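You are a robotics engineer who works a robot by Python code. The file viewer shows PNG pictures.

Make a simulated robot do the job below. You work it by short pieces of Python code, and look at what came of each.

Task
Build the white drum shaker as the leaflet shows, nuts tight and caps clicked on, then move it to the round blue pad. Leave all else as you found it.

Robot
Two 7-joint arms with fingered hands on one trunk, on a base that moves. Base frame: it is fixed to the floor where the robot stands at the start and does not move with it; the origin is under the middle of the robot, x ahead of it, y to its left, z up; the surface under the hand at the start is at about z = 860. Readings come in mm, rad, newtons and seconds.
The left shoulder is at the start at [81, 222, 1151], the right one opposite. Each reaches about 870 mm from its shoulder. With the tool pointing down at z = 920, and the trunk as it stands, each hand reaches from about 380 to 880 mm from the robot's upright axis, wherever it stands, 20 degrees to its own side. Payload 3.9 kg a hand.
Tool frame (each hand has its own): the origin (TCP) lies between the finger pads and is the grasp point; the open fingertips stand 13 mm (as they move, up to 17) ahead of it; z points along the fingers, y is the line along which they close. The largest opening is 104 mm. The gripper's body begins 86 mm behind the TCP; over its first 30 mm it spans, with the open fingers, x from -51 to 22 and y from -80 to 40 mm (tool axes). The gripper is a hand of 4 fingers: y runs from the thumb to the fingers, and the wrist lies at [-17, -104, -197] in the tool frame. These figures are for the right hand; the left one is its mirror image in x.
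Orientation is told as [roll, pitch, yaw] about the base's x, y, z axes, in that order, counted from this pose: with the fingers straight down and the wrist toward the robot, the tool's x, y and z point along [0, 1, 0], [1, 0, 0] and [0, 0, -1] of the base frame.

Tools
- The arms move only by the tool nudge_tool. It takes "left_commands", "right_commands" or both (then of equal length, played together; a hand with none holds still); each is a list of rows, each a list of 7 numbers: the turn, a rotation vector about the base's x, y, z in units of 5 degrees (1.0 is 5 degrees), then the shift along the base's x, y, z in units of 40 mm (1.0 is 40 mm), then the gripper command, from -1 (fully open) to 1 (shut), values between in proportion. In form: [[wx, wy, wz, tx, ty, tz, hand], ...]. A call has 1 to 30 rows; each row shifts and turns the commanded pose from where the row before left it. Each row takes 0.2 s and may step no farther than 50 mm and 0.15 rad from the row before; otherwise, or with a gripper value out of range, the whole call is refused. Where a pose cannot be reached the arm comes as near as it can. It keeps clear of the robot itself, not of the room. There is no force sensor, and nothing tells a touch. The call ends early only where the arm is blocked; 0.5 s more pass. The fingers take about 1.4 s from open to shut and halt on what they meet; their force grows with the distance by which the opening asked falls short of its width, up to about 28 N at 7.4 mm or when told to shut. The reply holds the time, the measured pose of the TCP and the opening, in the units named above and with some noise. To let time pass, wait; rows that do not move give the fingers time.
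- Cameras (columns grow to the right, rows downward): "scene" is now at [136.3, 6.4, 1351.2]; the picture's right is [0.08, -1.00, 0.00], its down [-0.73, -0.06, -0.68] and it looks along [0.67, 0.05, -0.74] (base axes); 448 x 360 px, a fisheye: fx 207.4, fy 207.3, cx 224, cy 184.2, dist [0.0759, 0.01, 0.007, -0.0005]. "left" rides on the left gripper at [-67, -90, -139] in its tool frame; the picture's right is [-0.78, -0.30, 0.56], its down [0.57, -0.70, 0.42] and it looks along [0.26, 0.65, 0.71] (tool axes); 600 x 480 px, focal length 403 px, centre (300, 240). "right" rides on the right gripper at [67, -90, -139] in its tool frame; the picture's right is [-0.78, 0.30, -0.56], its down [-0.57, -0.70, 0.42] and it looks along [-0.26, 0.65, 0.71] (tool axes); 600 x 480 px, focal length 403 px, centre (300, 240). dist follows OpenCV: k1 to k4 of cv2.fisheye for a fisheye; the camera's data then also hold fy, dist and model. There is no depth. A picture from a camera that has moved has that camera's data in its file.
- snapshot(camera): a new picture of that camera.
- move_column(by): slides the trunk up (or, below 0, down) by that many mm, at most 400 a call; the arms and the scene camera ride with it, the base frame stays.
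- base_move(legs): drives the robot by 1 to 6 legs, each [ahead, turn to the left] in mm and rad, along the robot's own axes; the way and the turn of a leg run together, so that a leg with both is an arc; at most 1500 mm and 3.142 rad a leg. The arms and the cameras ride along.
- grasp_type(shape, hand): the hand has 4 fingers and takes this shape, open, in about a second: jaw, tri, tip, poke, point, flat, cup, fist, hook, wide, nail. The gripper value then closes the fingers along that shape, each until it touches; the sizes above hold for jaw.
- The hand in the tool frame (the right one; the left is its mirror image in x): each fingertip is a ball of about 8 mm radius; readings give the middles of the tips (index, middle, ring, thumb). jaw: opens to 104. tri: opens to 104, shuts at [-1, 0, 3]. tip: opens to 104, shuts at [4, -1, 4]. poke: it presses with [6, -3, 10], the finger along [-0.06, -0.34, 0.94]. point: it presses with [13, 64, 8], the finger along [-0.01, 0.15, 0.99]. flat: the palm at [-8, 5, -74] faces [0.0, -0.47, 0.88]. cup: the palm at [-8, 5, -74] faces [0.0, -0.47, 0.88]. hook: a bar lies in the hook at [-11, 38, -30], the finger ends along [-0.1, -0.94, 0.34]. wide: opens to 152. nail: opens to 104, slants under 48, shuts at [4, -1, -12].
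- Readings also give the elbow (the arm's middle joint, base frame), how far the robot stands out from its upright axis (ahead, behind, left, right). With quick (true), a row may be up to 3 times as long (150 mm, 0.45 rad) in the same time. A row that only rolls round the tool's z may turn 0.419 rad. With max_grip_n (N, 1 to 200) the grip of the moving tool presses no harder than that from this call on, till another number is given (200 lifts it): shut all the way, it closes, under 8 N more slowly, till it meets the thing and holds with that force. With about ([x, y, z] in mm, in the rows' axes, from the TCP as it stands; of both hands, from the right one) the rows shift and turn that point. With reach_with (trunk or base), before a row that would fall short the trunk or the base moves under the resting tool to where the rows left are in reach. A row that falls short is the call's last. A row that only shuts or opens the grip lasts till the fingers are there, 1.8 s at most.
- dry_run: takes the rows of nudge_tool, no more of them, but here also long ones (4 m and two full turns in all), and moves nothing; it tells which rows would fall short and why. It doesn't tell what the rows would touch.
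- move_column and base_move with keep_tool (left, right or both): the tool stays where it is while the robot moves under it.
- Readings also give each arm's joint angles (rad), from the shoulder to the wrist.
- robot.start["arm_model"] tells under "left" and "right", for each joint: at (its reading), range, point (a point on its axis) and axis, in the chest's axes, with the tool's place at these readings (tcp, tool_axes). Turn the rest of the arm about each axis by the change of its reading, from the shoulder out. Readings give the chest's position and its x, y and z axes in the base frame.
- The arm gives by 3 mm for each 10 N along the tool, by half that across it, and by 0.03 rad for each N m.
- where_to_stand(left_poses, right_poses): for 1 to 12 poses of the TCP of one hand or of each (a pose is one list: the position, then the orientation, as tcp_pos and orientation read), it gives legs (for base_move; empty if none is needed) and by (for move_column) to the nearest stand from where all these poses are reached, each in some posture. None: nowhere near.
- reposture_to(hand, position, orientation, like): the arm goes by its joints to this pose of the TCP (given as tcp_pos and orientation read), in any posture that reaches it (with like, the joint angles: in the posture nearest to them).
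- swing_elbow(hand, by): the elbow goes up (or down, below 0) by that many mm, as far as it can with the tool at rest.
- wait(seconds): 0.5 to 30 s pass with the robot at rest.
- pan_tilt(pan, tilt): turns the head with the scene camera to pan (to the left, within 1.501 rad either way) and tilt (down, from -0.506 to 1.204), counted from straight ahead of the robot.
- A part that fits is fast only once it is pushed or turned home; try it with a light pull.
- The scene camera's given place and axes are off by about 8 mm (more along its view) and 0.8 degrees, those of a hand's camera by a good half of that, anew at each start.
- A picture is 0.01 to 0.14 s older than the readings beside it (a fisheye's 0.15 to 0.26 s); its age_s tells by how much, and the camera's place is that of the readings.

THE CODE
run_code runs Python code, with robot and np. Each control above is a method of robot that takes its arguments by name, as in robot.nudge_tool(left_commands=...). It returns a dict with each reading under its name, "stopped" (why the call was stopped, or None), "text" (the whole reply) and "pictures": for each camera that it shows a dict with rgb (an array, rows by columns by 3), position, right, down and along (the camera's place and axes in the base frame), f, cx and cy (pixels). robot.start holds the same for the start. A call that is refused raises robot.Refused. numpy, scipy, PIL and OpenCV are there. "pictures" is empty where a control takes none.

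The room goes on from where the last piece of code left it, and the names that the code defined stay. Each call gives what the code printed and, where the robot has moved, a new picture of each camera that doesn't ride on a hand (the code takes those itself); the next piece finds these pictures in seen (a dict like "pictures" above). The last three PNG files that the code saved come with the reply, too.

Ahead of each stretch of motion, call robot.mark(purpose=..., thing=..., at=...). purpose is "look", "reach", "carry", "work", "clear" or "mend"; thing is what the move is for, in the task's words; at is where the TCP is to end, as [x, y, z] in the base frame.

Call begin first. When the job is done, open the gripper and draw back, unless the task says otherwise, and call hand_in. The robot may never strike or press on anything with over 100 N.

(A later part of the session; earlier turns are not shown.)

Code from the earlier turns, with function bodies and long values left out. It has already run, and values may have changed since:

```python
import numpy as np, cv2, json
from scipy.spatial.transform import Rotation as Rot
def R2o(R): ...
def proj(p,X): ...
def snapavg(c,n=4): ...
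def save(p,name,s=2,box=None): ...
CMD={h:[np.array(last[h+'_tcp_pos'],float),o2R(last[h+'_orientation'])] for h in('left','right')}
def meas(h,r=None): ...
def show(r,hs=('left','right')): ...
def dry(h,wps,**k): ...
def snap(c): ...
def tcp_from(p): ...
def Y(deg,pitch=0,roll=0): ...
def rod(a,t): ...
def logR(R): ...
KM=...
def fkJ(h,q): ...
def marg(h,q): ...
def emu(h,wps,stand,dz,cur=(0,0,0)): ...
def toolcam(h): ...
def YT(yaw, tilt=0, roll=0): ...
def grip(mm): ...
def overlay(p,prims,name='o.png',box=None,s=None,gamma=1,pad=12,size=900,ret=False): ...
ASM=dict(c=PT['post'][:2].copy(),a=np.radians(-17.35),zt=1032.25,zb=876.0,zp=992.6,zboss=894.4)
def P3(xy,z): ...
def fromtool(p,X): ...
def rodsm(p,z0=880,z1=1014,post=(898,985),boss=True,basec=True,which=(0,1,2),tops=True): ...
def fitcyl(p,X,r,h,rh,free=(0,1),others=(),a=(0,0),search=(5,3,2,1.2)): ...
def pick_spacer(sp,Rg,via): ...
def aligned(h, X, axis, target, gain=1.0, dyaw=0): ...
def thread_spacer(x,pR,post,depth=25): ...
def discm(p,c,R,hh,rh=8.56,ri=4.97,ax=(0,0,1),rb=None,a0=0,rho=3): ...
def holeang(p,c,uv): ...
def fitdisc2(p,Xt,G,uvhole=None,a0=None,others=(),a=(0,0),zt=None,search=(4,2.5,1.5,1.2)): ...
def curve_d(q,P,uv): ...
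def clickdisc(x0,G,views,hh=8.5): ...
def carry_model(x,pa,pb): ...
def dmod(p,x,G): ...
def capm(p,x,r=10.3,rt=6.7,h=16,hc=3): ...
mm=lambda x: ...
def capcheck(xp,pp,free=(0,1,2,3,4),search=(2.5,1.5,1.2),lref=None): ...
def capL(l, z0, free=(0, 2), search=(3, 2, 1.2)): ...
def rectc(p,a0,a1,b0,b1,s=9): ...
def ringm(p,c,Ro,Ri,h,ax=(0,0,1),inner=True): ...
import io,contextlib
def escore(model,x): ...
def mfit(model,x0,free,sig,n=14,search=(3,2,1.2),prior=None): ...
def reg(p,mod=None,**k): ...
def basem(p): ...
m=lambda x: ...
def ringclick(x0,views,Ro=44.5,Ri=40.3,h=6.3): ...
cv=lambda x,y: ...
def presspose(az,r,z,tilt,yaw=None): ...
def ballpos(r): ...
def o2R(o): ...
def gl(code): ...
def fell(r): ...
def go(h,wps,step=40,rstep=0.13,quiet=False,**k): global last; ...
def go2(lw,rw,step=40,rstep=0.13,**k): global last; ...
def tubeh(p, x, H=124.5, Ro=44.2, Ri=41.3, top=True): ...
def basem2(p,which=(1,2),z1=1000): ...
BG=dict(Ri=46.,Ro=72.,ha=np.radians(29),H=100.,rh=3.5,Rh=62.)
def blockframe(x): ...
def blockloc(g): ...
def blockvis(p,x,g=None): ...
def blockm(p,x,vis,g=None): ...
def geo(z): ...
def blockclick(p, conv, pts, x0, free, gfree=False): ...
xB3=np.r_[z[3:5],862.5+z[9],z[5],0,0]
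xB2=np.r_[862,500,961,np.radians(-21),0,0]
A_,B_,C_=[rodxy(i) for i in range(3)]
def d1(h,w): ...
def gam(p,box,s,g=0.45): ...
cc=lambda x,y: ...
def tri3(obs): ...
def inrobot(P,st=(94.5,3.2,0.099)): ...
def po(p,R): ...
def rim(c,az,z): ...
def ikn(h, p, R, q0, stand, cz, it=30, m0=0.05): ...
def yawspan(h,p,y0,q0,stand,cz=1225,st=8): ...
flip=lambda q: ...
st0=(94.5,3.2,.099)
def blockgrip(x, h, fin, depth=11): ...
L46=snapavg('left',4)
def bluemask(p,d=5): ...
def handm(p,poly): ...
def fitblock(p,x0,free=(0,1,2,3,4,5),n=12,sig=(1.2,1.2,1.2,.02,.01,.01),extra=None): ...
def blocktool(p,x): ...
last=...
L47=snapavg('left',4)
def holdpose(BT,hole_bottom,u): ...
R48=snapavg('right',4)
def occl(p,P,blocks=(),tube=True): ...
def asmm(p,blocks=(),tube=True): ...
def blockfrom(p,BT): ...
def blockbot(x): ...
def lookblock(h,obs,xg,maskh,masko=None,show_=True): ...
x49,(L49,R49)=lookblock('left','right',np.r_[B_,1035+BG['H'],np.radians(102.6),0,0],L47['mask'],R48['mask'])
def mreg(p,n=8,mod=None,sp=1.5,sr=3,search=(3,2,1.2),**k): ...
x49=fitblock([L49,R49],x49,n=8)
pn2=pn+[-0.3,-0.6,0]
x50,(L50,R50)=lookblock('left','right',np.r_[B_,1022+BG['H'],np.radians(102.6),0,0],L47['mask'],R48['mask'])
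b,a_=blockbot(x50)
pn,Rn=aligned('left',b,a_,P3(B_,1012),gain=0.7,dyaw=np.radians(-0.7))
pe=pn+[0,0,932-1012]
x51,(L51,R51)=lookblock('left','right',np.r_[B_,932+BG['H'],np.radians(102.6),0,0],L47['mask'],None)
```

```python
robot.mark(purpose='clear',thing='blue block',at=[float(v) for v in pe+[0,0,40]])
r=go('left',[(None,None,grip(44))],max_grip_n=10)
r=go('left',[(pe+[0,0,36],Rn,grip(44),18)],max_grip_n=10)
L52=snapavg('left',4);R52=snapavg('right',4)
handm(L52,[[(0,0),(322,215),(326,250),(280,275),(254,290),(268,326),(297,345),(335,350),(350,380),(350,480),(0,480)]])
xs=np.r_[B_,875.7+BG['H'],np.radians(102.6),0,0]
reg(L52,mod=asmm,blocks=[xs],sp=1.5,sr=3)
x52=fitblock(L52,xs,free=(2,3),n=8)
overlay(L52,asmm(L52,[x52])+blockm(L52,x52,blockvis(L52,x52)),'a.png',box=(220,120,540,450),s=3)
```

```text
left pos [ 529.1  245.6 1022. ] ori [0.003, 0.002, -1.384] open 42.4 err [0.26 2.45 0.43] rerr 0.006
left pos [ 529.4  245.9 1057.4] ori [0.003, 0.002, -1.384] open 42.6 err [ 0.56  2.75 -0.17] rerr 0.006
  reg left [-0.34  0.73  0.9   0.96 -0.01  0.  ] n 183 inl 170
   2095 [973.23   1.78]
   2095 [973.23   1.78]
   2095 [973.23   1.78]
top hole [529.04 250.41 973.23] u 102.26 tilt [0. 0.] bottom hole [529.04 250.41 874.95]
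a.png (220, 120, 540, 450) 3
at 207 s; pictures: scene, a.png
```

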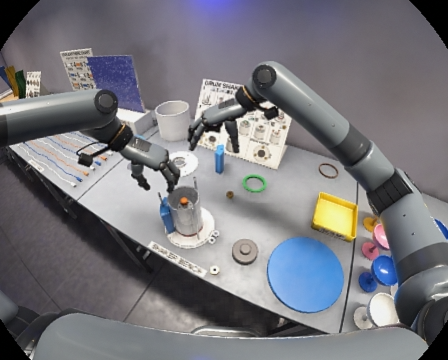

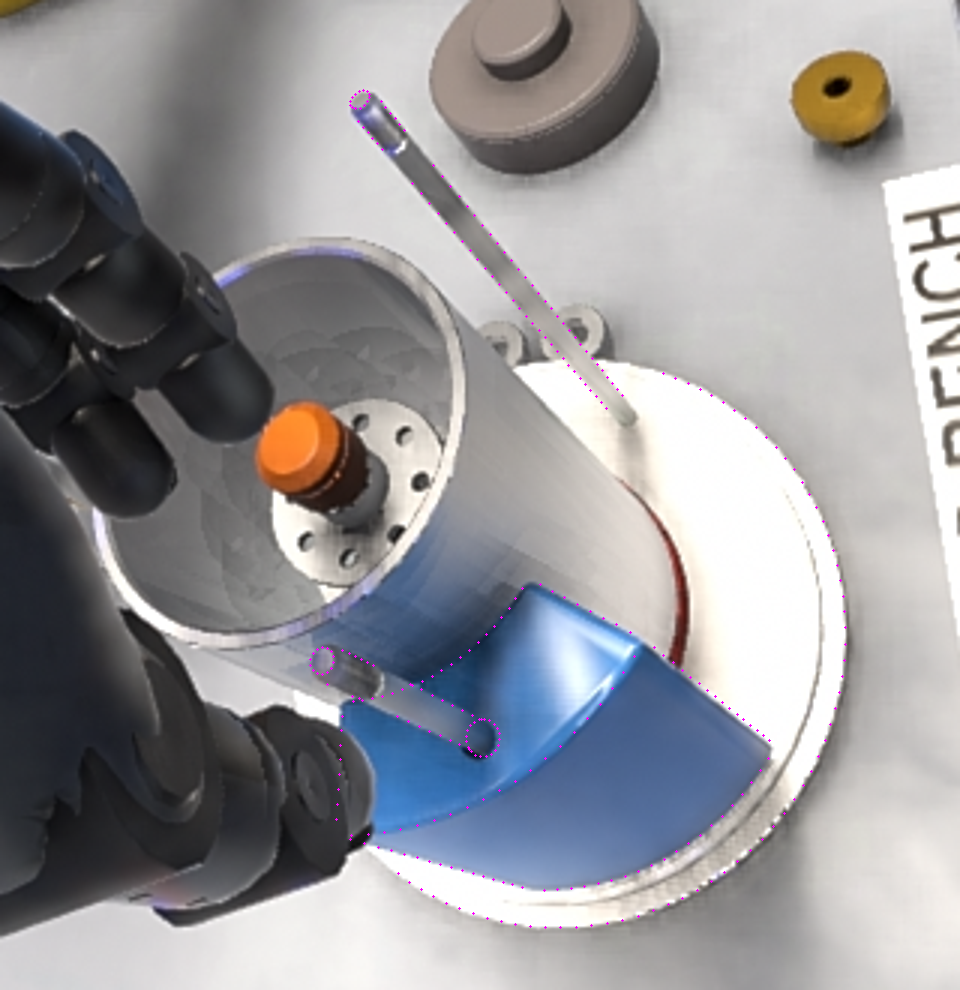

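```python
ASM['blocks']=[np.r_[B_,974,np.radians(102.3),0,0]]
g2,Rg2=blockgrip(xB2,'left',False);g3,Rg3=blockgrip(xB3,'right',True);print(g2,g3)
for fw in(50,65,80):
    st=(94.5+fw*np.cos(.099),3.2+fw*np.sin(.099),.099);print(fw)
    print('  R',emu('right',[(g3+[0,0,60],Rg3),(g3,Rg3),(g3+[0,0,100],Rg3),((680,140,1130),Y(65)),(P3(C_,1130),Y(42.6)),(P3(C_,1020),Y(42.6))],st,0,st0))
    q=np.array([1.0,0.9,-0.7,1.2,1.5,-1.2,0.2])
    for p,R in[(g2+[0,0,90],Rg2),(g2,Rg2),((730,350,1130),Y(-18)),(P3(A_,1130),Y(-17.4)),(P3(A_,1020),Y(-17.4)),((800,300,1060),YT(0,10)),((975,397,985),YT(12,15)),((770,330,1165),YT(-50,15)),((566,264,1165),YT(-108,15)),((566,264,995),YT(-108,15))]:
        q,n,P=ikn('left',p,R,q,st,1225,it=80);print('  L',np.round(p),q.round(2),'%.1f'%n,'elbow',P[3].round())
```

```text
[859.6 500.6 953.5] [828.83 139.89 953.28]
50
  R every row is in reach
  L [ 860.  501. 1044.] [ 1.27  0.83 -0.7   0.54  1.49 -1.18 -0.63] 0.3 elbow [344. 359.  -0.]
  L [860. 501. 954.] [ 1.23  0.72 -0.77  0.35  1.6  -1.03 -0.78] 3.3 elbow [351. 338. -27.]
  L [ 730  350 1130] [ 2.21  1.51 -2.2   1.89  1.88 -0.68  0.24] 0.0 elbow [198. 445. 167.]
  L [ 602.  171. 1130.] [ 2.69  1.38 -2.52  2.46  1.47 -0.62  1.08] 10.3 elbow [166. 410. 231.]
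  L [ 602.  171. 1020.] [ 2.25  1.33 -2.52  2.46  0.69 -0.56  1.57] 6.3 elbow [227. 417. 183.]
  L [ 800  300 1060] [ 2.03  1.25 -2.33  1.87  0.87 -0.45  1.49] 0.1 elbow [264. 407. 156.]
  L [975 397 985] [ 1.56  0.6  -2.23  0.68  1.7  -0.28  0.87] 0.2 elbow [373. 284.  18.]
  L [ 770  330 1165] [ 2.01  1.37 -2.31  1.36 -0.01  0.84  1.73] 0.1 elbow [240. 432. 147.]
  L [ 566  264 1165] [ 2.03  1.56 -2.19  1.69 -0.25  1.48  1.28] 0.2 elbow [196. 459. 141.]
  L [566 264 995] [ 1.71  1.42 -2.24  1.69 -0.25  1.22  0.98] 0.0 elbow [237. 455.  98.]
65
  R every row is in reach
  L [ 860.  501. 1044.] [ 1.14  0.94 -0.67  0.8   1.49 -1.18 -0.5 ] 0.0 elbow [319. 394. -17.]
  L [860. 501. 954.] [ 1.06  0.85 -0.68  0.7   1.5  -1.04 -0.6 ] 0.1 elbow [322. 380. -51.]
  L [ 730  350 1130] [ 0.82  1.41 -0.52  1.95  1.45 -1.2   0.31] 0.0 elbow [206. 485.   6.]
  L [ 602.  171. 1130.] [ 0.62  0.65 -0.28  2.46  0.86 -1.96  0.68] 7.4 elbow [ 265.  370. -166.]
  L [ 602.  171. 1020.] [ 0.23  0.34 -0.38  2.45  0.33 -1.83  0.33] 0.1 elbow [ 166.  304. -263.]
  L [ 800  300 1060] [ 0.58  0.39 -0.12  1.83  0.32 -1.5   0.28] 0.0 elbow [ 263.  309. -206.]
  L [975 397 985] [ 1.04  0.36 -0.19  0.68  0.26 -0.8   0.31] 0.2 elbow [ 351.  268. -103.]
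  L [ 770  330 1165] [ 0.8   0.65  0.15  1.61  1.28 -1.7  -0.48] 0.0 elbow [ 299.  369. -124.]
  L [ 566  264 1165] [ 0.62  0.98  0.08  1.91  2.27 -1.93 -0.83] 0.2 elbow [ 237.  445. -100.]
  L [566 264 995] [ 0.33  0.93 -0.09  1.94  2.   -1.78 -1.18] 0.1 elbow [ 180.  446. -153.]
80
  R every row is in reach
  L [ 860.  501. 1044.] [ 1.06  1.02 -0.65  0.96  1.49 -1.17 -0.43] 0.2 elbow [300. 415. -25.]
  L [860. 501. 954.] [ 0.96  0.93 -0.67  0.89  1.49 -1.03 -0.51] 0.0 elbow [300. 405. -60.]
  L [ 730  350 1130] [ 0.77  1.47 -0.49  2.01  1.47 -1.17  0.33] 0.0 elbow [192. 491.  13.]
  L [ 602.  171. 1130.] [ 0.64  0.68 -0.28  2.46  0.91 -1.96  0.71] 20.4 elbow [ 268.  375. -159.]
  L [ 602.  171. 1020.] [ 0.16  0.09 -0.37  2.46  0.12 -1.92  0.13] 0.4 elbow [ 145.  236. -281.]
  L [ 800  300 1060] [ 0.56  0.17  0.01  1.86  0.16 -1.58  0.11] 0.0 elbow [ 259.  255. -224.]
  L [975 397 985] [ 0.96  0.28  0.03  0.81  0.1  -0.88  0.22] 0.1 elbow [ 341.  256. -127.]
  L [ 770  330 1165] [ 0.81  0.48  0.29  1.67  1.13 -1.86 -0.5 ] 0.1 elbow [ 308.  331. -143.]
  L [ 566  264 1165] [ 0.58  0.98  0.12  1.97  2.29 -1.93 -0.8 ] 0.2 elbow [ 227.  448. -105.]
  L [566 264 995] [ 0.27  0.93 -0.05  2.    2.01 -1.78 -1.16] 0.2 elbow [ 167.  448. -158.]
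at 207 s; pictures: scene
```

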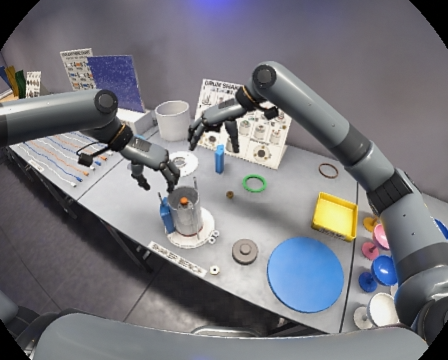

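```python
def wristdist(h,p,R,st,cz):
    q=KM[h]['at'];t,Q,J,P=fkJ(h,q);wl=Q.T@(P[5]-t);Rz=rod([0,0,1],st[2]);w=Rz.T@(np.array(p)+R@wl-[st[0],st[1],cz]);return np.linalg.norm(w-P[1]),w-P[1]
for e in(0.35,0.5,0.7,2.3,2.4,2.46,2.51):
    q=KM['left']['at'].copy();q[3]=e;P=fkJ('left',q)[3];print(e,np.linalg.norm(P[5]-P[1]).round(1),end='; ')
print(fkJ('left',KM['left']['at'])[3].round())
Ah=P3(A_+3*np.array([-.954,.299]),1128);Al=Ah-[0,0,106];Ch=P3(C_+4.5*np.array([.736,.677]),1128);Cl=Ch-[0,0,106]
print(robot.where_to_stand(left_poses=[po(g2,Rg2),po(Ah,Y(-17.4)),po(Al,Y(-17.4))],right_poses=[po(g3,Rg3),po(Ch,Y(42.6)),po(Cl,Y(42.6))])['text'])
for fw,dh in[(60,0),(70,0),(70,.1),(85,.2),(50,-.1)]:
    hm=.099+dh/2;st=(94.5+fw*np.cos(hm),3.2+fw*np.sin(hm),.099+dh)
    for cz in(1145,1225,1345,1405):
        print(fw,dh,cz,[round(wristdist(h,p,R,st,cz)[0]) for h,p,R in[('left',g2,Rg2),('left',(975,397,985),YT(12,15)),('right',g3,Rg3),('left',Ah,Y(-17.4)),('left',Al,Y(-17.4)),('right',Ch,Y(42.6)),('right',Cl,Y(42.6))]])
```

```text
0.35 643.0; 0.5 641.4; 0.7 633.6; 2.3 366.2; 2.4 339.7; 2.46 323.5; 2.51 309.8; [[ 70. 154.   0.]
 [ 81. 222.   3.]
 [107. 303. -12.]
 [192. 488. -33.]
 [274. 437.  26.]
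 [434. 332. 170.]
 [467. 332. 126.]]
legs: [[0.0, 0.785], [212.1, 0.0], [0.0, -1.047]]
by: -100.0
60 0 1145 [639, 627, 631, 341, 300, 363, 327]
60 0 1225 [643, 632, 637, 307, 292, 333, 321]
60 0 1345 [669, 658, 663, 293, 319, 322, 347]
60 0 1405 [689, 679, 684, 304, 348, 332, 375]
70 0 1145 [630, 617, 622, 333, 291, 358, 321]
70 0 1225 [634, 622, 627, 298, 282, 327, 315]
70 0 1345 [660, 649, 654, 283, 310, 316, 342]
70 0 1405 [680, 670, 675, 294, 340, 327, 370]
70 0.1 1145 [646, 638, 597, 353, 314, 338, 298]
70 0.1 1225 [651, 643, 603, 321, 306, 305, 291]
70 0.1 1345 [676, 669, 631, 307, 333, 292, 321]
70 0.1 1405 [696, 689, 653, 317, 360, 304, 350]
85 0.2 1145 [650, 646, 559, 362, 324, 310, 266]
85 0.2 1225 [655, 651, 565, 331, 317, 273, 258]
85 0.2 1345 [680, 676, 595, 317, 342, 259, 291]
85 0.2 1405 [700, 696, 618, 327, 369, 272, 323]
50 -0.1 1145 [633, 617, 665, 330, 287, 389, 355]
50 -0.1 1225 [638, 622, 670, 295, 279, 361, 349]
50 -0.1 1345 [663, 649, 696, 280, 307, 350, 374]
50 -0.1 1405 [684, 670, 715, 291, 337, 360, 400]
at 207 s; pictures: scene
```

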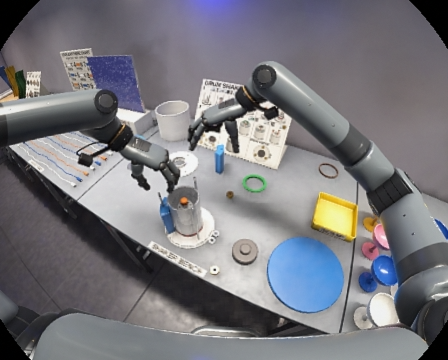

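```python
def track(h,poses,q,st,cz=1225,n=6):
    worst=0;mm_=9;qs=[];q,e,P=ikn(h,*poses[0],q,st,cz,it=70);qs.append(q)
    if e>2:return None
    for (pa,Ra_),(pb,Rb_) in zip(poses[:-1],poses[1:]):
        rv=logR(Rb_@Ra_.T)
        for s in np.linspace(0,1,n+1)[1:]:
            q,e,P=ikn(h,np.array(pa)+(np.array(pb)-pa)*s,Rot.from_rotvec(rv*s).as_matrix()@Ra_,q,st,cz,it=20);worst=max(worst,e);mm_=min(mm_,marg(h,q))
            if e>15:return None
        qs.append(q)
    return worst,mm_,qs,P
st1=(94.5+70*np.cos(.099),3.2+70*np.sin(.099),.099)
Ch2=P3(C_+3*np.array([.736,.677]),1128);Ah2=P3(A_+4.5*np.array([-.954,.299]),1128)
pathL=[(g2+[0,0,80],Rg2),(g2,Rg2),(g2+[-30,-20,120],Y(-28)),(np.array([660,330,1140.]),Y(-80)),(Ch2,Y(-137.4)),(Ch2-[0,0,106],Y(-137.4))]
rg=np.random.default_rng(0)
for q0 in [np.array(v) for v in([1.1,.9,-.67,.8,1.5,-1.2,-.5],[1.6,.9,-1.6,.8,2.3,-1,-.5],[1.9,.9,-2.2,.8,-.3,.8,2.6],[1.6,.9,-1.6,.8,-.8,1,2.6],[1.1,.9,-.67,.8,-1.6,1.2,2.6])]:
    o=track('left',pathL,q0,st1)
    print(None if o is None else (round(o[0],1),round(o[1],2),[q.round(1).tolist() for q in o[2]],o[3][3].round()))
print(emu('right',[(g3+[0,0,60],Rg3),(g3,Rg3),(g3+[0,0,100],Rg3),((720,150,1130),Y(125)),(Ah2,Y(162.6)),(Ah2-[0,0,106],Y(162.6))],st1,0,st0))
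print(robot.where_to_stand(left_poses=[po(g2,Rg2),po(Ch2,Y(-137.4)),po(Ch2-[0,0,106],Y(-137.4))],right_poses=[po(g3,Rg3),po(Ah2,Y(162.6)),po(Ah2-[0,0,106],Y(162.6))])['text'])
```

```text
(np.float64(0.0), np.float64(0.21), [[1.1, 1.0, -0.7, 0.9, 1.5, -1.2, -0.5], [1.0, 0.9, -0.7, 0.8, 1.5, -1.0, -0.6], [1.0, 1.1, -0.6, 1.1, 1.6, -1.3, -0.5], [0.8, 1.3, -0.3, 1.8, 2.1, -1.6, -0.8], [1.0, 1.1, -0.5, 2.2, 2.4, -1.7, -1.0], [0.9, 1.2, -0.7, 2.3, 2.1, -1.6, -1.2]], array([255., 452., -43.]))
(np.float64(0.0), np.float64(0.22), [[1.5, 1.1, -1.6, 0.8, 2.3, -0.9, -0.6], [1.4, 1.0, -1.6, 0.7, 2.3, -0.8, -0.7], [1.6, 1.2, -1.6, 1.1, 2.3, -0.9, -0.6], [1.7, 1.6, -1.5, 1.8, 2.5, -1.3, -1.1], [1.7, 1.4, -1.3, 2.2, 2.6, -1.4, -1.4], [1.5, 1.3, -1.4, 2.3, 2.4, -1.2, -1.4]], array([261., 442.,  87.]))
(np.float64(0.2), np.float64(0.42), [[1.5, 1.0, -2.1, 0.6, -0.2, 0.9, 2.1], [1.3, 0.9, -2.1, 0.5, -0.0, 0.8, 1.9], [1.6, 1.2, -2.1, 0.8, -0.3, 0.9, 2.0], [1.9, 1.6, -2.0, 1.5, -0.5, 1.3, 1.7], [2.0, 1.4, -1.9, 2.0, -0.5, 1.4, 1.4], [1.8, 1.3, -2.0, 2.0, -0.7, 1.2, 1.3]], array([268., 426., 118.]))
(np.float64(0.4), np.float64(0.33), [[1.3, 1.0, -1.6, 0.4, -0.7, 1.0, 2.2], [1.2, 0.9, -1.7, 0.4, -0.4, 0.9, 2.0], [1.5, 1.2, -1.8, 0.8, -0.6, 1.0, 2.1], [1.6, 1.6, -1.6, 1.5, -0.6, 1.3, 1.8], [1.7, 1.4, -1.5, 2.0, -0.6, 1.4, 1.5], [1.5, 1.3, -1.7, 2.0, -0.8, 1.3, 1.4]], array([267., 441.,  74.]))
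(np.float64(1.0), np.float64(0.32), [[1.2, 0.9, -0.6, 0.4, -1.6, 1.2, 2.2], [1.2, 0.9, -1.7, 0.4, -0.5, 0.9, 2.0], [1.5, 1.2, -1.7, 0.8, -0.6, 1.0, 2.1], [1.6, 1.6, -1.6, 1.5, -0.6, 1.3, 1.8], [1.6, 1.4, -1.5, 2.0, -0.7, 1.5, 1.5], [1.5, 1.3, -1.6, 2.0, -0.8, 1.3, 1.4]], array([267., 443.,  67.]))
every row is in reach
legs: [[0.0, 0.321], [237.2, 0.0], [0.0, -0.321]]
by: 0.0
at 207 s; pictures: scene
```

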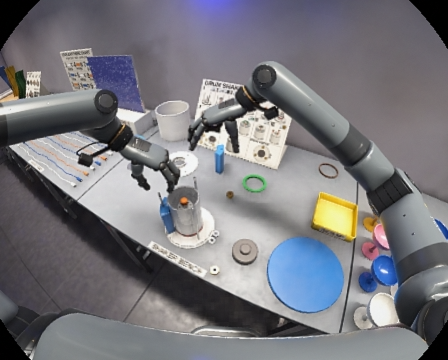

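```python
FW=72.;dv=FW*np.array([np.cos(.099),np.sin(.099),0])
hl=g2+Rg2@np.array([8,-42,-115])-dv;hr=g3+Rg3@np.array([-5,-40,-85])-dv;print(hl,hr)
qT,n,P=ikn('left',hl,Rg2,np.array([1.1,.9,-.67,.8,1.5,-1.2,-.5]),st0,1225,it=80);print(qT,n)
qn=np.array(last['left_joint angles']);qn,_,_=ikn('left',CMD['left'][0]+[10,25,50],CMD['left'][1],qn,st0,1225,it=8);print(qn)
Rz=rod([0,0,1],.099)
for s in np.linspace(0,1,11):
    t,Q,_,P=fkJ('left',qn+(qT-qn)*s);W=lambda v:(Rz@v+[94.5,3.2,1225]).round()
    print(W(t),'cam',W(t+Q@[-67,-90,-139]),'wrist',W(P[5]),'elbow',W(P[3]))
```

```text
[ 751.61  516.   1068.5 ] [ 762.58   92.82 1038.28]
[ 1.01  1.12 -0.59  1.06  1.53 -1.22 -0.42] 0.03788901435357576
[-0.81  2.23  0.94  1.91  2.65 -1.03 -1.08]
[ 539.  268. 1108.] cam [ 456.  344. 1246.] wrist [ 536.  374. 1304.] elbow [ 206.  467. 1378.]
[ 568.  350. 1144.] cam [ 458.  402. 1275.] wrist [ 524.  444. 1342.] elbow [ 176.  480. 1369.]
[ 580.  428. 1172.] cam [ 453.  457. 1293.] wrist [ 504.  510. 1365.] elbow [ 153.  493. 1350.]
[ 583.  496. 1184.] cam [ 446.  505. 1298.] wrist [ 483.  569. 1369.] elbow [ 140.  505. 1324.]
[ 585.  550. 1178.] cam [ 444.  545. 1288.] wrist [ 470.  616. 1358.] elbow [ 139.  514. 1294.]
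[ 592.  587. 1158.] cam [ 453.  572. 1269.] wrist [ 469.  650. 1333.] elbow [ 150.  520. 1263.]
[ 609.  604. 1130.] cam [ 474.  585. 1245.] wrist [ 485.  668. 1304.] elbow [ 172.  522. 1235.]
[ 636.  602. 1101.] cam [ 507.  582. 1222.] wrist [ 516.  668. 1277.] elbow [ 204.  518. 1214.]
[ 671.  584. 1077.] cam [ 549.  563. 1206.] wrist [ 559.  651. 1258.] elbow [ 242.  508. 1201.]
[ 711.  553. 1065.] cam [ 596.  531. 1200.] wrist [ 610.  617. 1254.] elbow [ 285.  490. 1198.]
[ 752.  516. 1068.] cam [ 644.  486. 1207.] wrist [ 660.  569. 1265.] elbow [ 328.  466. 1206.]
at 207 s; pictures: none, as the robot has not moved
```

```python
robot.mark(purpose='reach',thing='blue blocks',at=[float(v) for v in g2])
r=go2([(CMD['left'][0]+[14,40,42],None,grip(60),15)],[(hr,Rg3,grip(60),34)])
r=robot.reposture_to(hand='left',position=[float(v) for v in hl],orientation=[float(v) for v in R2o(Rg2)],like=[float(v) for v in qT]);last=r;CMD['left']=[hl,Rg2];show(r);print(r['left_joint angles'])
r=robot.base_move(legs=[[FW,0.0]]);last=r;print(r['text'])
L53=snapavg('left',4);R53=snapavg('right',4);S53=snapavg('scene',6)
save(L53,'a.png',1.6);save(R53,'b.png',1.6)
```

```text
left pos [ 544.4  285.  1099.6] ori [0.005, 0.001, -1.386] open 60.7 err [1.56 1.85 0.03] rerr 0.008
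right pos [ 761.7   92.8 1038.2] ori [0.001, -0.002, 1.581] open 59.9 err [-0.88 -0.02 -0.08] rerr 0.002
left pos [ 751.4  517.5 1067.2] ori [-0.003, 0.001, -0.363] open 60.7 err [-0.21  1.5  -1.3 ] rerr 0.005
right pos [ 761.6   93.3 1038.3] ori [0.001, -0.002, 1.581] open 59.9 err [-0.98  0.48  0.02] rerr 0.002
[0.984, 1.094, -0.536, 1.068, 1.484, -1.243, -0.419]
time_s: 214.1
left_tcp_pos: [830.6, 523.5, 1063.4]
left_orientation: [-0.004, 0.007, -0.365]
left_opening: 60.7
left_shape: tri
left_fingertips: [[-9.3, 36.8, 4.4], [11.4, 38.3, 4.1], [29.8, -7.1, -53.9], [0.4, -38.6, 3.2]]
left_joint angles: [0.988, 1.089, -0.538, 1.063, 1.484, -1.243, -0.422]
left_elbow: [401.6, 471.4, 1197.2]
right_tcp_pos: [839.2, 100.8, 1033.8]
right_orientation: [0.009, 0.001, 1.581]
right_opening: 59.9
right_shape: tri
right_fingertips: [[10.0, 37.4, 4.0], [-10.4, 37.4, 3.8], [-30.0, -6.7, -54.1], [0.1, -38.1, 2.4]]
right_joint angles: [1.29, 0.433, -0.801, 1.061, 1.588, -1.33, -0.735]
right_elbow: [564.0, -205.7, 1186.5]
trunk travel left (down, up): [-679.0, 261.0]
robot x, y, heading: [169.2, 14.1, 0.099]
stands out: [783.0, 235.0, 549.0, 332.0]
chest position: [174.2, 11.7, 1226.1]
chest axes: [[0.9952, 0.0979, -0.006], [-0.0979, 0.9952, -0.0007], [0.0059, 0.0012, 1.0]]
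head pan, tilt: [0.077, 0.827]
at 214 s; pictures: scene, a.png, b.png
```

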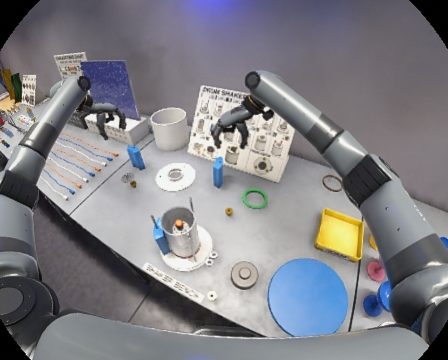

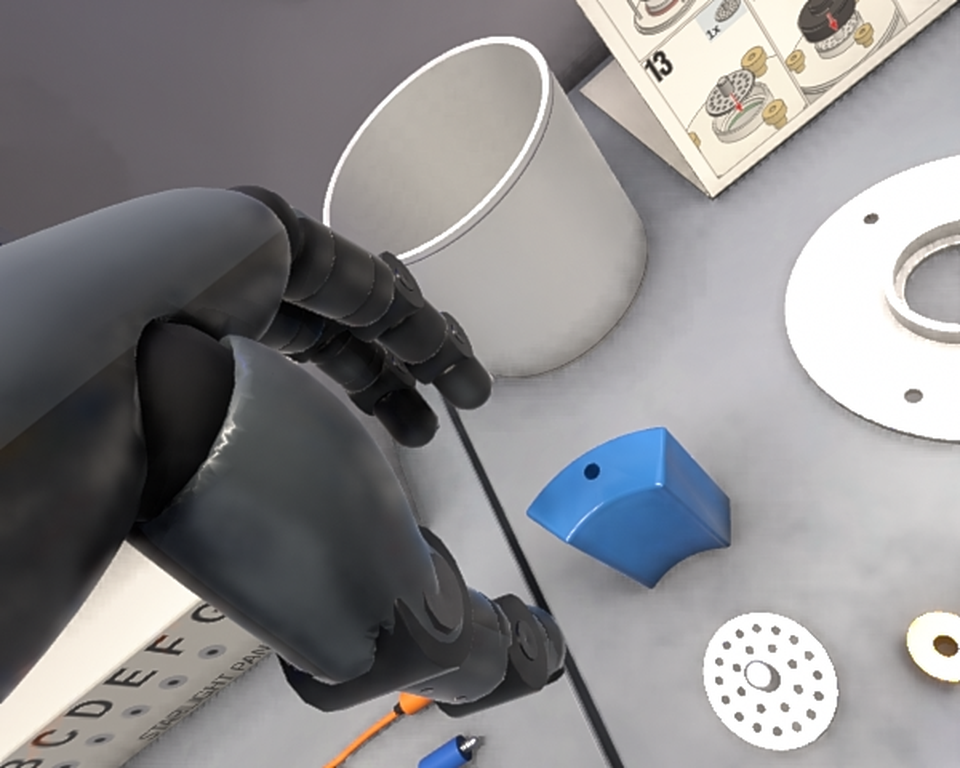

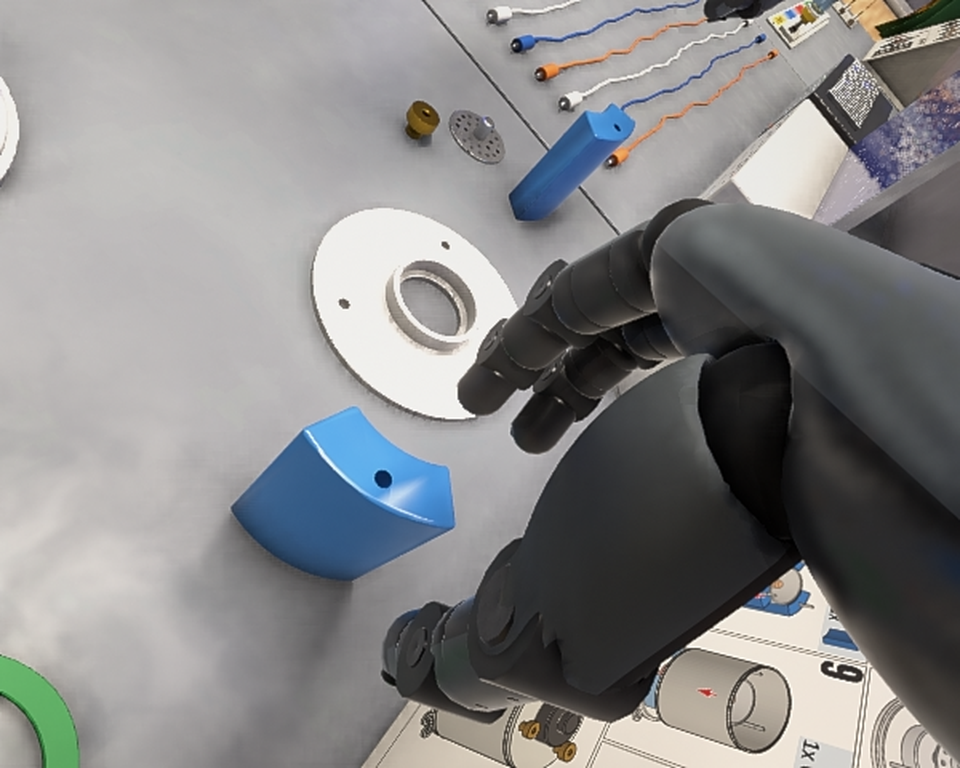

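```python
print(tcp_from(L53)[0],tcp_from(R53)[0])
L53=snapavg('left',4);R53=snapavg('right',4);S53=snapavg('scene',6)
print(tcp_from(L53)[0],np.degrees(R2o(tcp_from(L53)[1])),tcp_from(R53)[0],np.degrees(R2o(tcp_from(R53)[1])))
s16=lambda x,y:(x/1.6,y/1.6)
xB2,_=blockclick(L53,s16,{'h':(591,470),('i',-1,1):(662,487),('o',-1,1):(665,427),('i',1,1):(568,542),('o',1,1):(526,512),('i',1,0):(652,589),('i',-1,0):(730,546)},xB2,[0,1,3])
xB2=fitblock([L53,R53],xB2,free=(0,1,2,3));xB2l=fitblock([L53],xB2,free=(0,1,3))
xB3=fitblock([R53],xB3,free=(0,1,3),sig=(2,2,2,.02,.01,.01))
overlay(L53,blockm(L53,xB2l,blockvis(L53,xB2l)),'a.png');overlay(R53,blockm(R53,xB3,blockvis(R53,xB3)),'b.png')
```

```text
[ 831.58  521.86 1063.41] [ 840.2   101.43 1033.95]
[ 831.58  521.86 1063.41] [ -0.35   0.5  -21.02] [ 840.2   101.43 1033.95] [ 0.5  -0.03 90.49]
rms 0.70 [869.53 496.45 961.  ] [-22.73   0.     0.  ] []
   5645 [869.55 496.79 960.67  -0.37]
   5643 [869.54 496.78 960.71  -0.37]
   5640 [869.55 496.77 960.74  -0.37]
top hole [869.55 496.79 960.67] u -21.11 tilt [0. 0.] bottom hole [869.55 496.79 862.39]
   3164 [869.28 496.82  -0.38]
   3162 [869.28 496.83  -0.38]
   3161 [869.28 496.83  -0.38]
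top hole [869.28 496.82 960.67] u -22.04 tilt [0. 0.] bottom hole [869.28 496.82 862.39]
   2894 [831.   135.35  -1.56]
   2894 [831.   135.35  -1.56]
   2894 [831.01 135.35  -1.56]
top hole [831.   135.35 960.78] u -89.27 tilt [0. 0.] bottom hole [831.   135.35 862.5 ]
a.png (318, 254, 468, 379) 6
b.png (133, 242, 296, 374) 5
at 214 s; pictures: a.png, b.png
```

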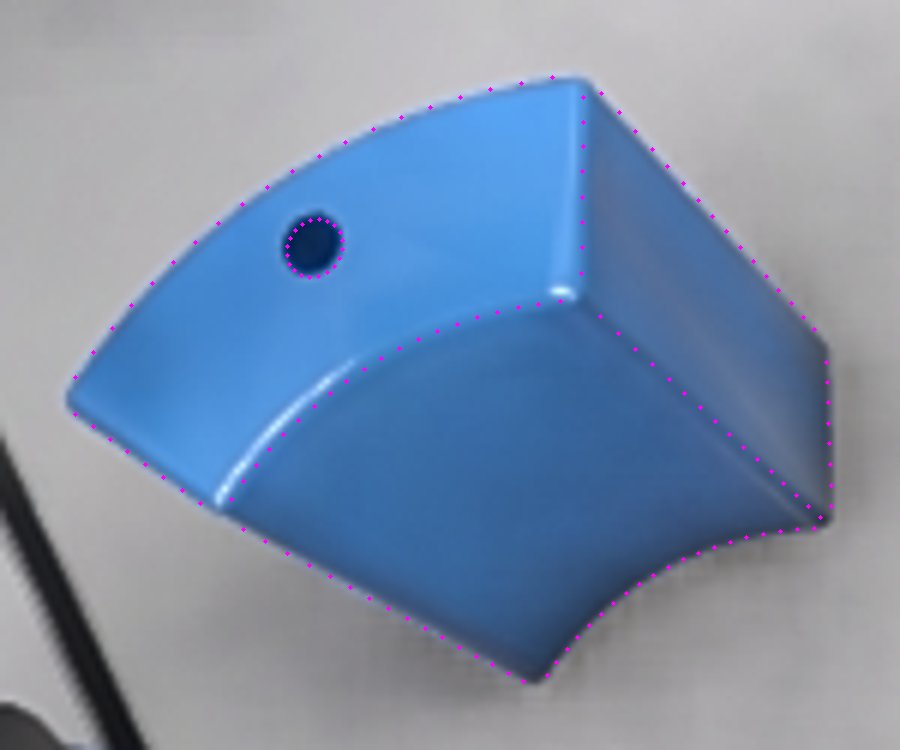

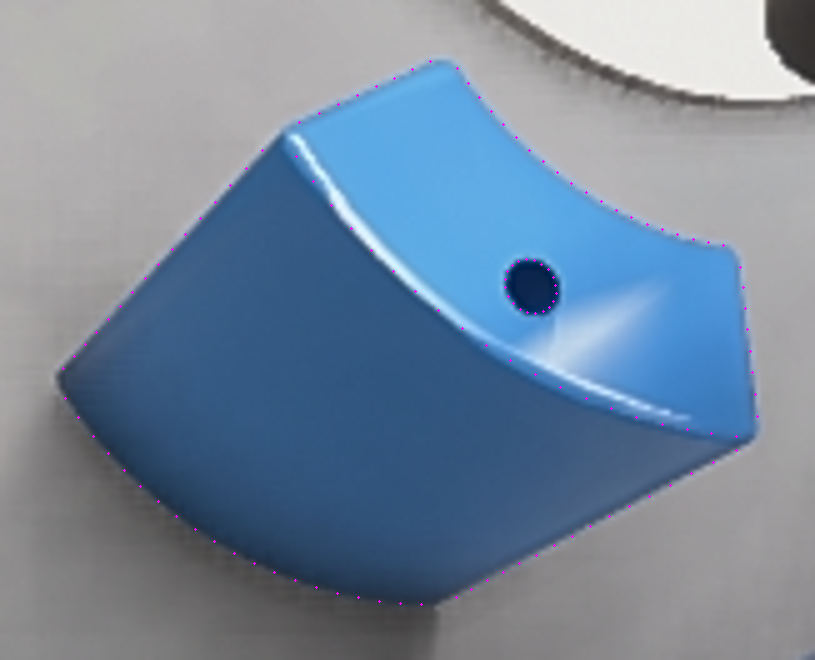

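```python
for h in CMD: CMD[h]=list(meas(h))
st1=(168,12,.099)
xB2=np.r_[869.4,496.8,960.7,np.radians(-21.6),0,0]
g2,Rg2=blockgrip(xB2,'left',False);g3,Rg3=blockgrip(xB3,'right',True);print(g2,g3)
lw=[(g2+[0,0,40],Rg2),(g2,Rg2),(g2+[-30,-20,120],Y(-28)),(np.array([660,330,1140.]),Y(-80)),(Ch2,Y(-137.4)),(Ch2-[0,0,106],Y(-137.4))]
rw=[(g3+[0,0,40],Rg3),(g3,Rg3),(g3+[0,0,100],Rg3),((720,150,1130),Y(125)),(Ah2,Y(162.6)),(Ah2-[0,0,106],Y(162.6))]
print(dry('left',lw,step=60,rstep=.2));print(dry('right',rw,step=60,rstep=.2))
```

```text
[867.   497.43 953.2 ] [830.65 139.53 953.28]
every row is in reach
left fingertips at the last pose, as now bent (base frame): [[459.0, 130.0, 1023.0], [473.0, 114.0, 1023.0], [519.0, 131.0, 1080.0], [522.0, 174.0, 1023.0]]
every row is in reach
right fingertips at the last pose, as now bent (base frame): [[553.0, 173.0, 1022.0], [559.0, 193.0, 1022.0], [608.0, 197.0, 1080.0], [628.0, 159.0, 1023.0]]
at 214 s; pictures: scene
```

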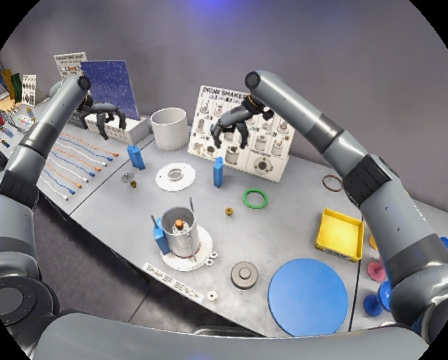

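```python
r=go2([(g2+[0,0,36],Rg2,grip(56),22),(g2,Rg2,grip(56),12)],[(g3+[0,0,36],Rg3,grip(56),16),(g3,Rg3,grip(56),12)],max_grip_n=10)
print(r['chest axes'],r['chest position'])
L54=snapavg('left',4);R54=snapavg('right',4)
L54['mask']=L46['mask'];R54['mask']=L46['mask'][:,::-1]
x2=fitblock(L54,xB2,free=(0,1,2,3));print(blocktool(L54,x2)[0])
x3=fitblock(R54,xB3,free=(0,1,2,3));print(blocktool(R54,x3)[0])
overlay(L54,blockm(L54,x2,blockvis(L54,x2)),'a.png',box=(200,220,500,480),s=3);overlay(R54,blockm(R54,x3,blockvis(R54,x3)),'b.png',box=(100,220,400,480),s=3)
```

```text
left pos [860.9 495.3 958. ] ori [0.001, -0.006, -0.373] open 55.4 err [-6.1  -2.13  4.8 ] rerr 0.007
right pos [825.2 138.5 957.5] ori [-0.002, -0.001, 1.58] open 56.1 err [-5.45 -1.03  4.22] rerr 0.004
[[0.9952, 0.0979, 0.0002], [-0.0979, 0.9952, 0.0], [-0.0002, 0.0, 1.0]] [166.5, 11.4, 1225.6]
   1860 [867.35 497.74 962.93  -0.4 ]
   1859 [867.34 497.74 962.96  -0.4 ]
   1858 [867.34 497.76 962.96  -0.4 ]
top hole [867.35 497.74 962.93] u -23.20 tilt [0. 0.] bottom hole [867.35 497.74 864.65]
[ 3.82  2.81 -4.71]
   1597 [828.94 134.18 962.34  -1.56]
   1595 [828.93 134.18 962.34  -1.56]
   1594 [828.94 134.19 962.32  -1.56]
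top hole [828.94 134.18 962.34] u -89.42 tilt [0. 0.] bottom hole [828.94 134.18 864.06]
[-3.29 -3.48 -3.36]
a.png (200, 220, 500, 480) 3
b.png (100, 220, 400, 480) 3
at 216 s; pictures: scene, a.png, b.png
```

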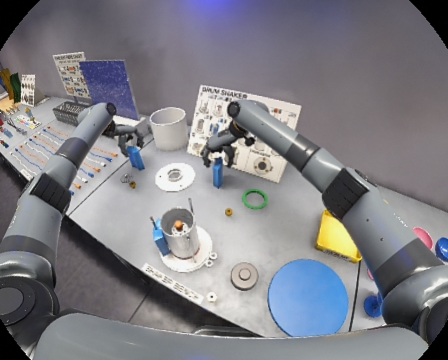

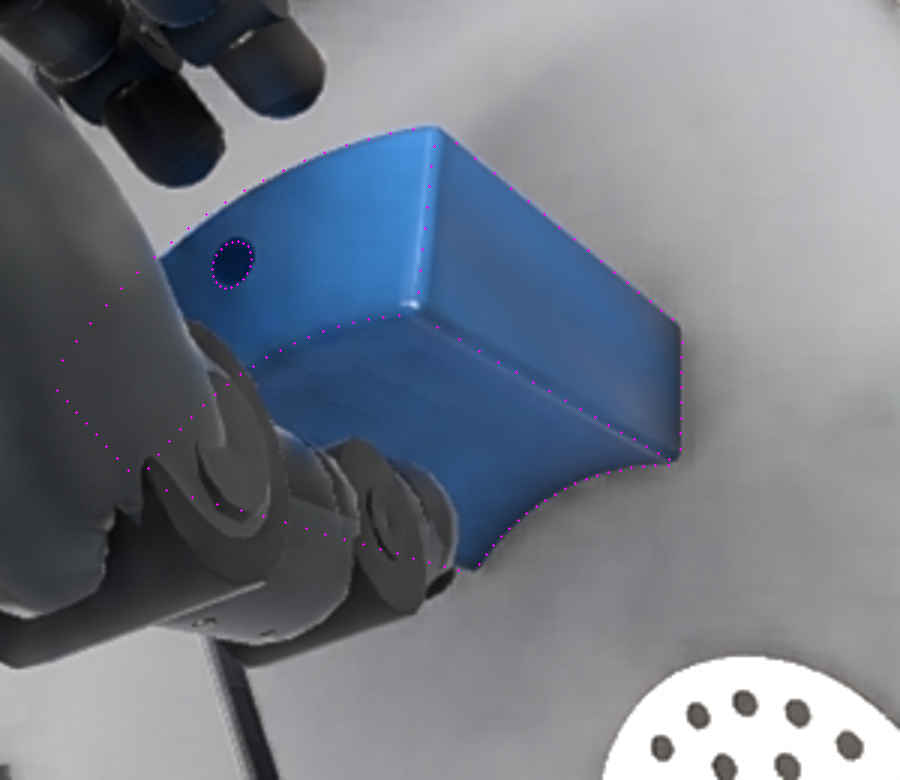

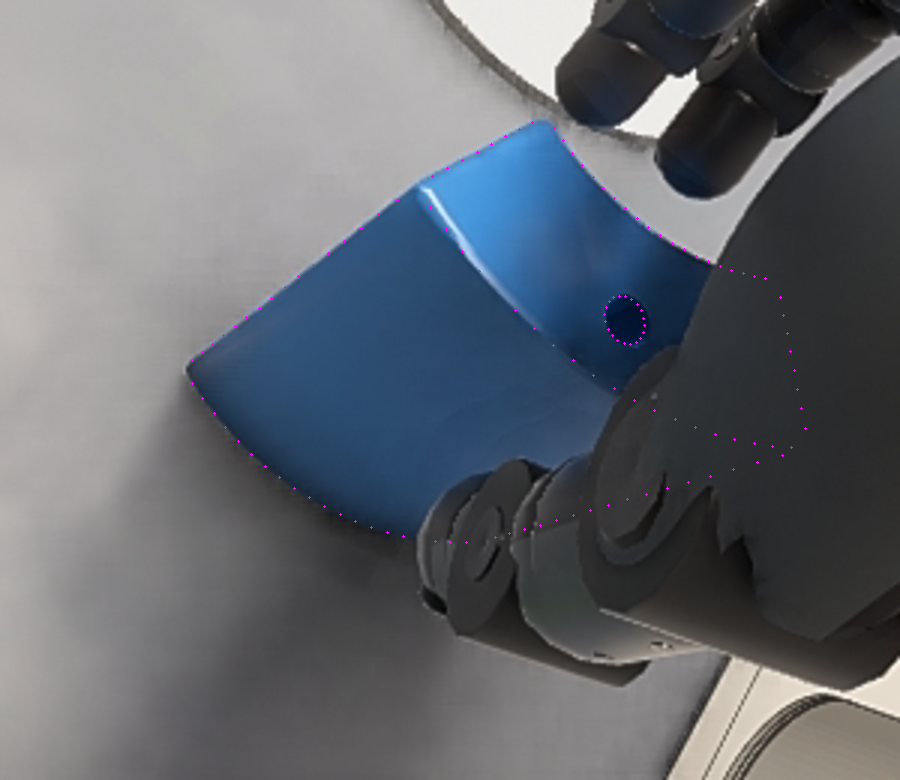

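```python
for h in CMD:
    t,R=tcp_from(snap(h));m_=meas(h);CMD[h]=[(t+m_[0])/2,m_[1]]
g2,Rg2=blockgrip(np.r_[868.8,497.4,960.9,np.radians(-22.3),0,0],'left',False);g3,Rg3=blockgrip(np.r_[830,135.3,960.9,np.radians(-89.3),0,0],'right',True)
r=go2([(g2,Rg2,grip(42),10)],[(g3,Rg3,grip(42),10)],max_grip_n=10)
r=go2([(None,None,1)],[(None,None,1)],max_grip_n=10);print(r['left_fingertips'],r['right_fingertips'])
L55=snapavg('left',4);R55=snapavg('right',4)
L55['mask']=L47['mask'];R55['mask']=L47['mask'][:,::-1]
x2=fitblock(L55,xB2,free=(0,1,3,4,5));BT2=blocktool(L55,x2);print(BT2[0])
x3=fitblock(R55,xB3,free=(0,1,3,4,5));BT3=blocktool(R55,x3);print(BT3[0])
overlay(L55,blockm(L55,x2,blockvis(L55,x2)),'a.png',box=(200,220,500,480),s=3);overlay(R55,blockm(R55,x3,blockvis(R55,x3)),'b.png',box=(100,220,400,480),s=3)
```

```text
left pos [867.6 498.5 952.2] ori [-0.001, 0.002, -0.39] open 46.2 err [ 1.19  0.44 -1.2 ] rerr 0.002
right pos [830.1 139.1 951.9] ori [0.0, -0.002, 1.58] open 44.8 err [ 0.45 -0.38 -1.5 ] rerr 0.004
left pos [865.5 498.9 952.2] ori [-0.003, 0.005, -0.39] open 18.3 err [-0.91  0.84 -1.2 ] rerr 0.006
right pos [829.7 139.5 952.3] ori [-0.002, -0.001, 1.58] open 21.3 err [ 0.05  0.02 -1.1 ] rerr 0.004
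[[-7.9, 16.0, 5.2], [11.2, 17.4, 3.8], [29.6, -4.8, -62.9], [0.6, -20.9, 3.5]] [[9.4, 17.8, 4.3], [-11.5, 19.1, 4.6], [-29.4, -5.8, -64.2], [0.3, -21.5, 2.4]]
   1209 [867.54 499.29  -0.4    0.01  -0.02]
   1014 [868.04 500.65  -0.36   0.01   0.01]
   622 [869.25 496.94  -0.37   0.02  -0.03]
top hole [867.54 499.29 960.7 ] u -22.73 tilt [ 0.53 -1.15] bottom hole [866.64 501.26 862.44]
[-0.65  1.78 -7.15]
   1337 [829.31 134.19  -1.57   0.     0.  ]
   1333 [829.3  134.19  -1.57   0.     0.  ]
   1316 [829.3  134.22  -1.57   0.     0.  ]
top hole [829.31 134.19 960.78] u -90.21 tilt [0.1  0.03] bottom hole [829.14 134.14 862.5 ]
[ 1.11 -5.05 -7.21]
a.png (200, 220, 500, 480) 3
b.png (100, 220, 400, 480) 3
at 219 s; pictures: scene, a.png, b.png
```

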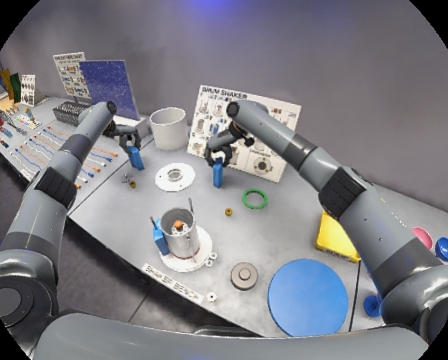

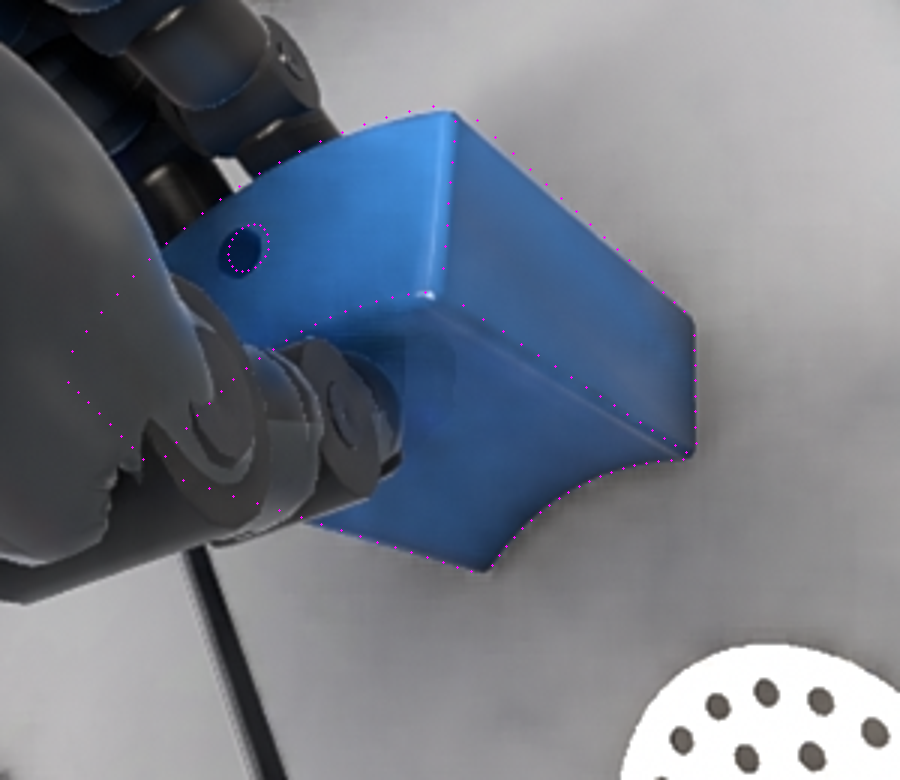

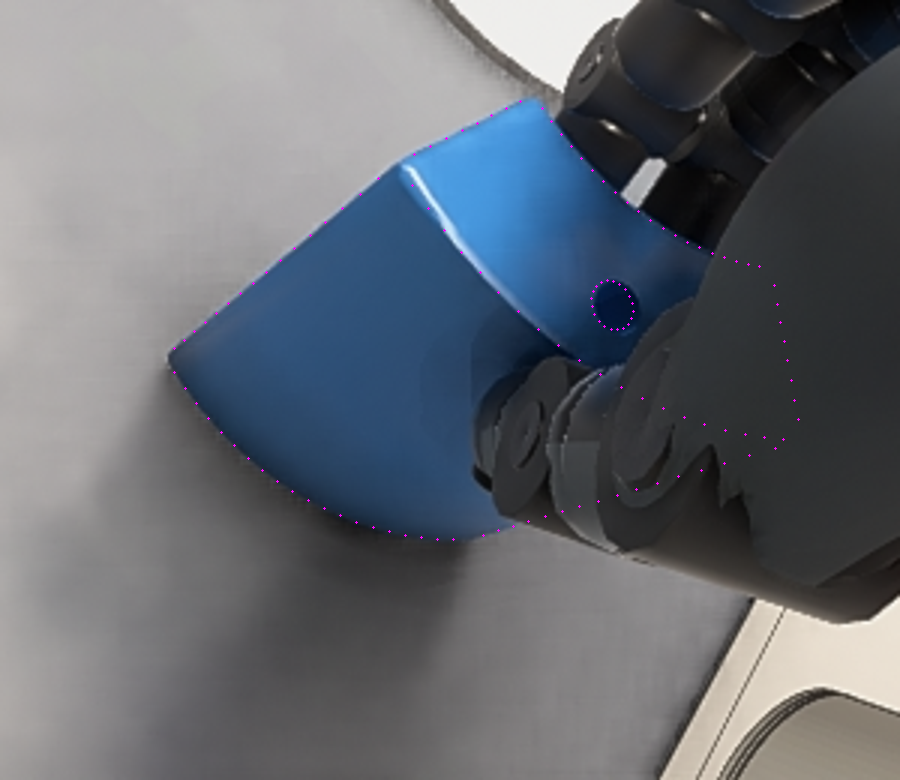

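```python
x2=fitblock(L55,np.r_[867.3,500.6,960.7,np.radians(-22.7),0,0],free=(0,1,3,4,5),n=20);BT2=blocktool(L55,x2);print(BT2[0])
overlay(L55,blockm(L55,x2,blockvis(L55,x2)),'a.png',box=(200,220,500,480),s=3)
def camof(h,p,R):
    tc=toolcam(h);cam=dict(tc);cam['position']=np.array(p)+R@tc['position']
    for k in('right','down','along'):cam[k]=R@tc[k]
    return cam
pA,RA=holdpose(BT3,P3(A_,1038),np.radians(-17.37));print(pA,np.degrees(R2o(RA)))
for p,R in[((670,330,1090),Y(-80)),((680,320,1100),Y(-75)),((660,340,1090),YT(-75,10)),((700,310,1080),Y(-90)),((690,330,1080),Y(-80))]:
    print(p,proj(camof('left',p,R),np.array([P3(A_,1032),P3(A_,1136),P3(A_,880),P3(B_,1032),P3(C_,1032)])).round().tolist())
```

```text
1680 [867.97 500.65  -0.42   0.01  -0.  ]
   1676 [867.89 500.65  -0.42   0.01  -0.  ]
   1676 [867.94 500.61  -0.42   0.01  -0.  ]
top hole [867.97 500.65 960.7 ] u -24.01 tilt [ 0.8  -0.24] bottom hole [866.6  501.05 862.43]
[ 0.77  1.67 -7.15]
a.png (200, 220, 500, 480) 3
[ 597.23  173.94 1129.09] [ -0.26  -0.15 163.4 ]
(670, 330, 1090) [[385.0, 95.0], [303.0, -44.0], [448.0, 203.0], [557.0, 103.0], [523.0, -21.0]]
(680, 320, 1100) [[429.0, 101.0], [359.0, -44.0], [482.0, 210.0], [619.0, 127.0], [589.0, -16.0]]
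(660, 340, 1090) [[410.0, 120.0], [331.0, -11.0], [480.0, 235.0], [570.0, 129.0], [555.0, 14.0]]
(700, 310, 1080) [[387.0, 86.0], [301.0, -66.0], [452.0, 199.0], [581.0, 59.0], [509.0, -42.0]]
(690, 330, 1080) [[406.0, 68.0], [327.0, -93.0], [466.0, 187.0], [599.0, 65.0], [554.0, -59.0]]
at 219 s; pictures: a.png
```

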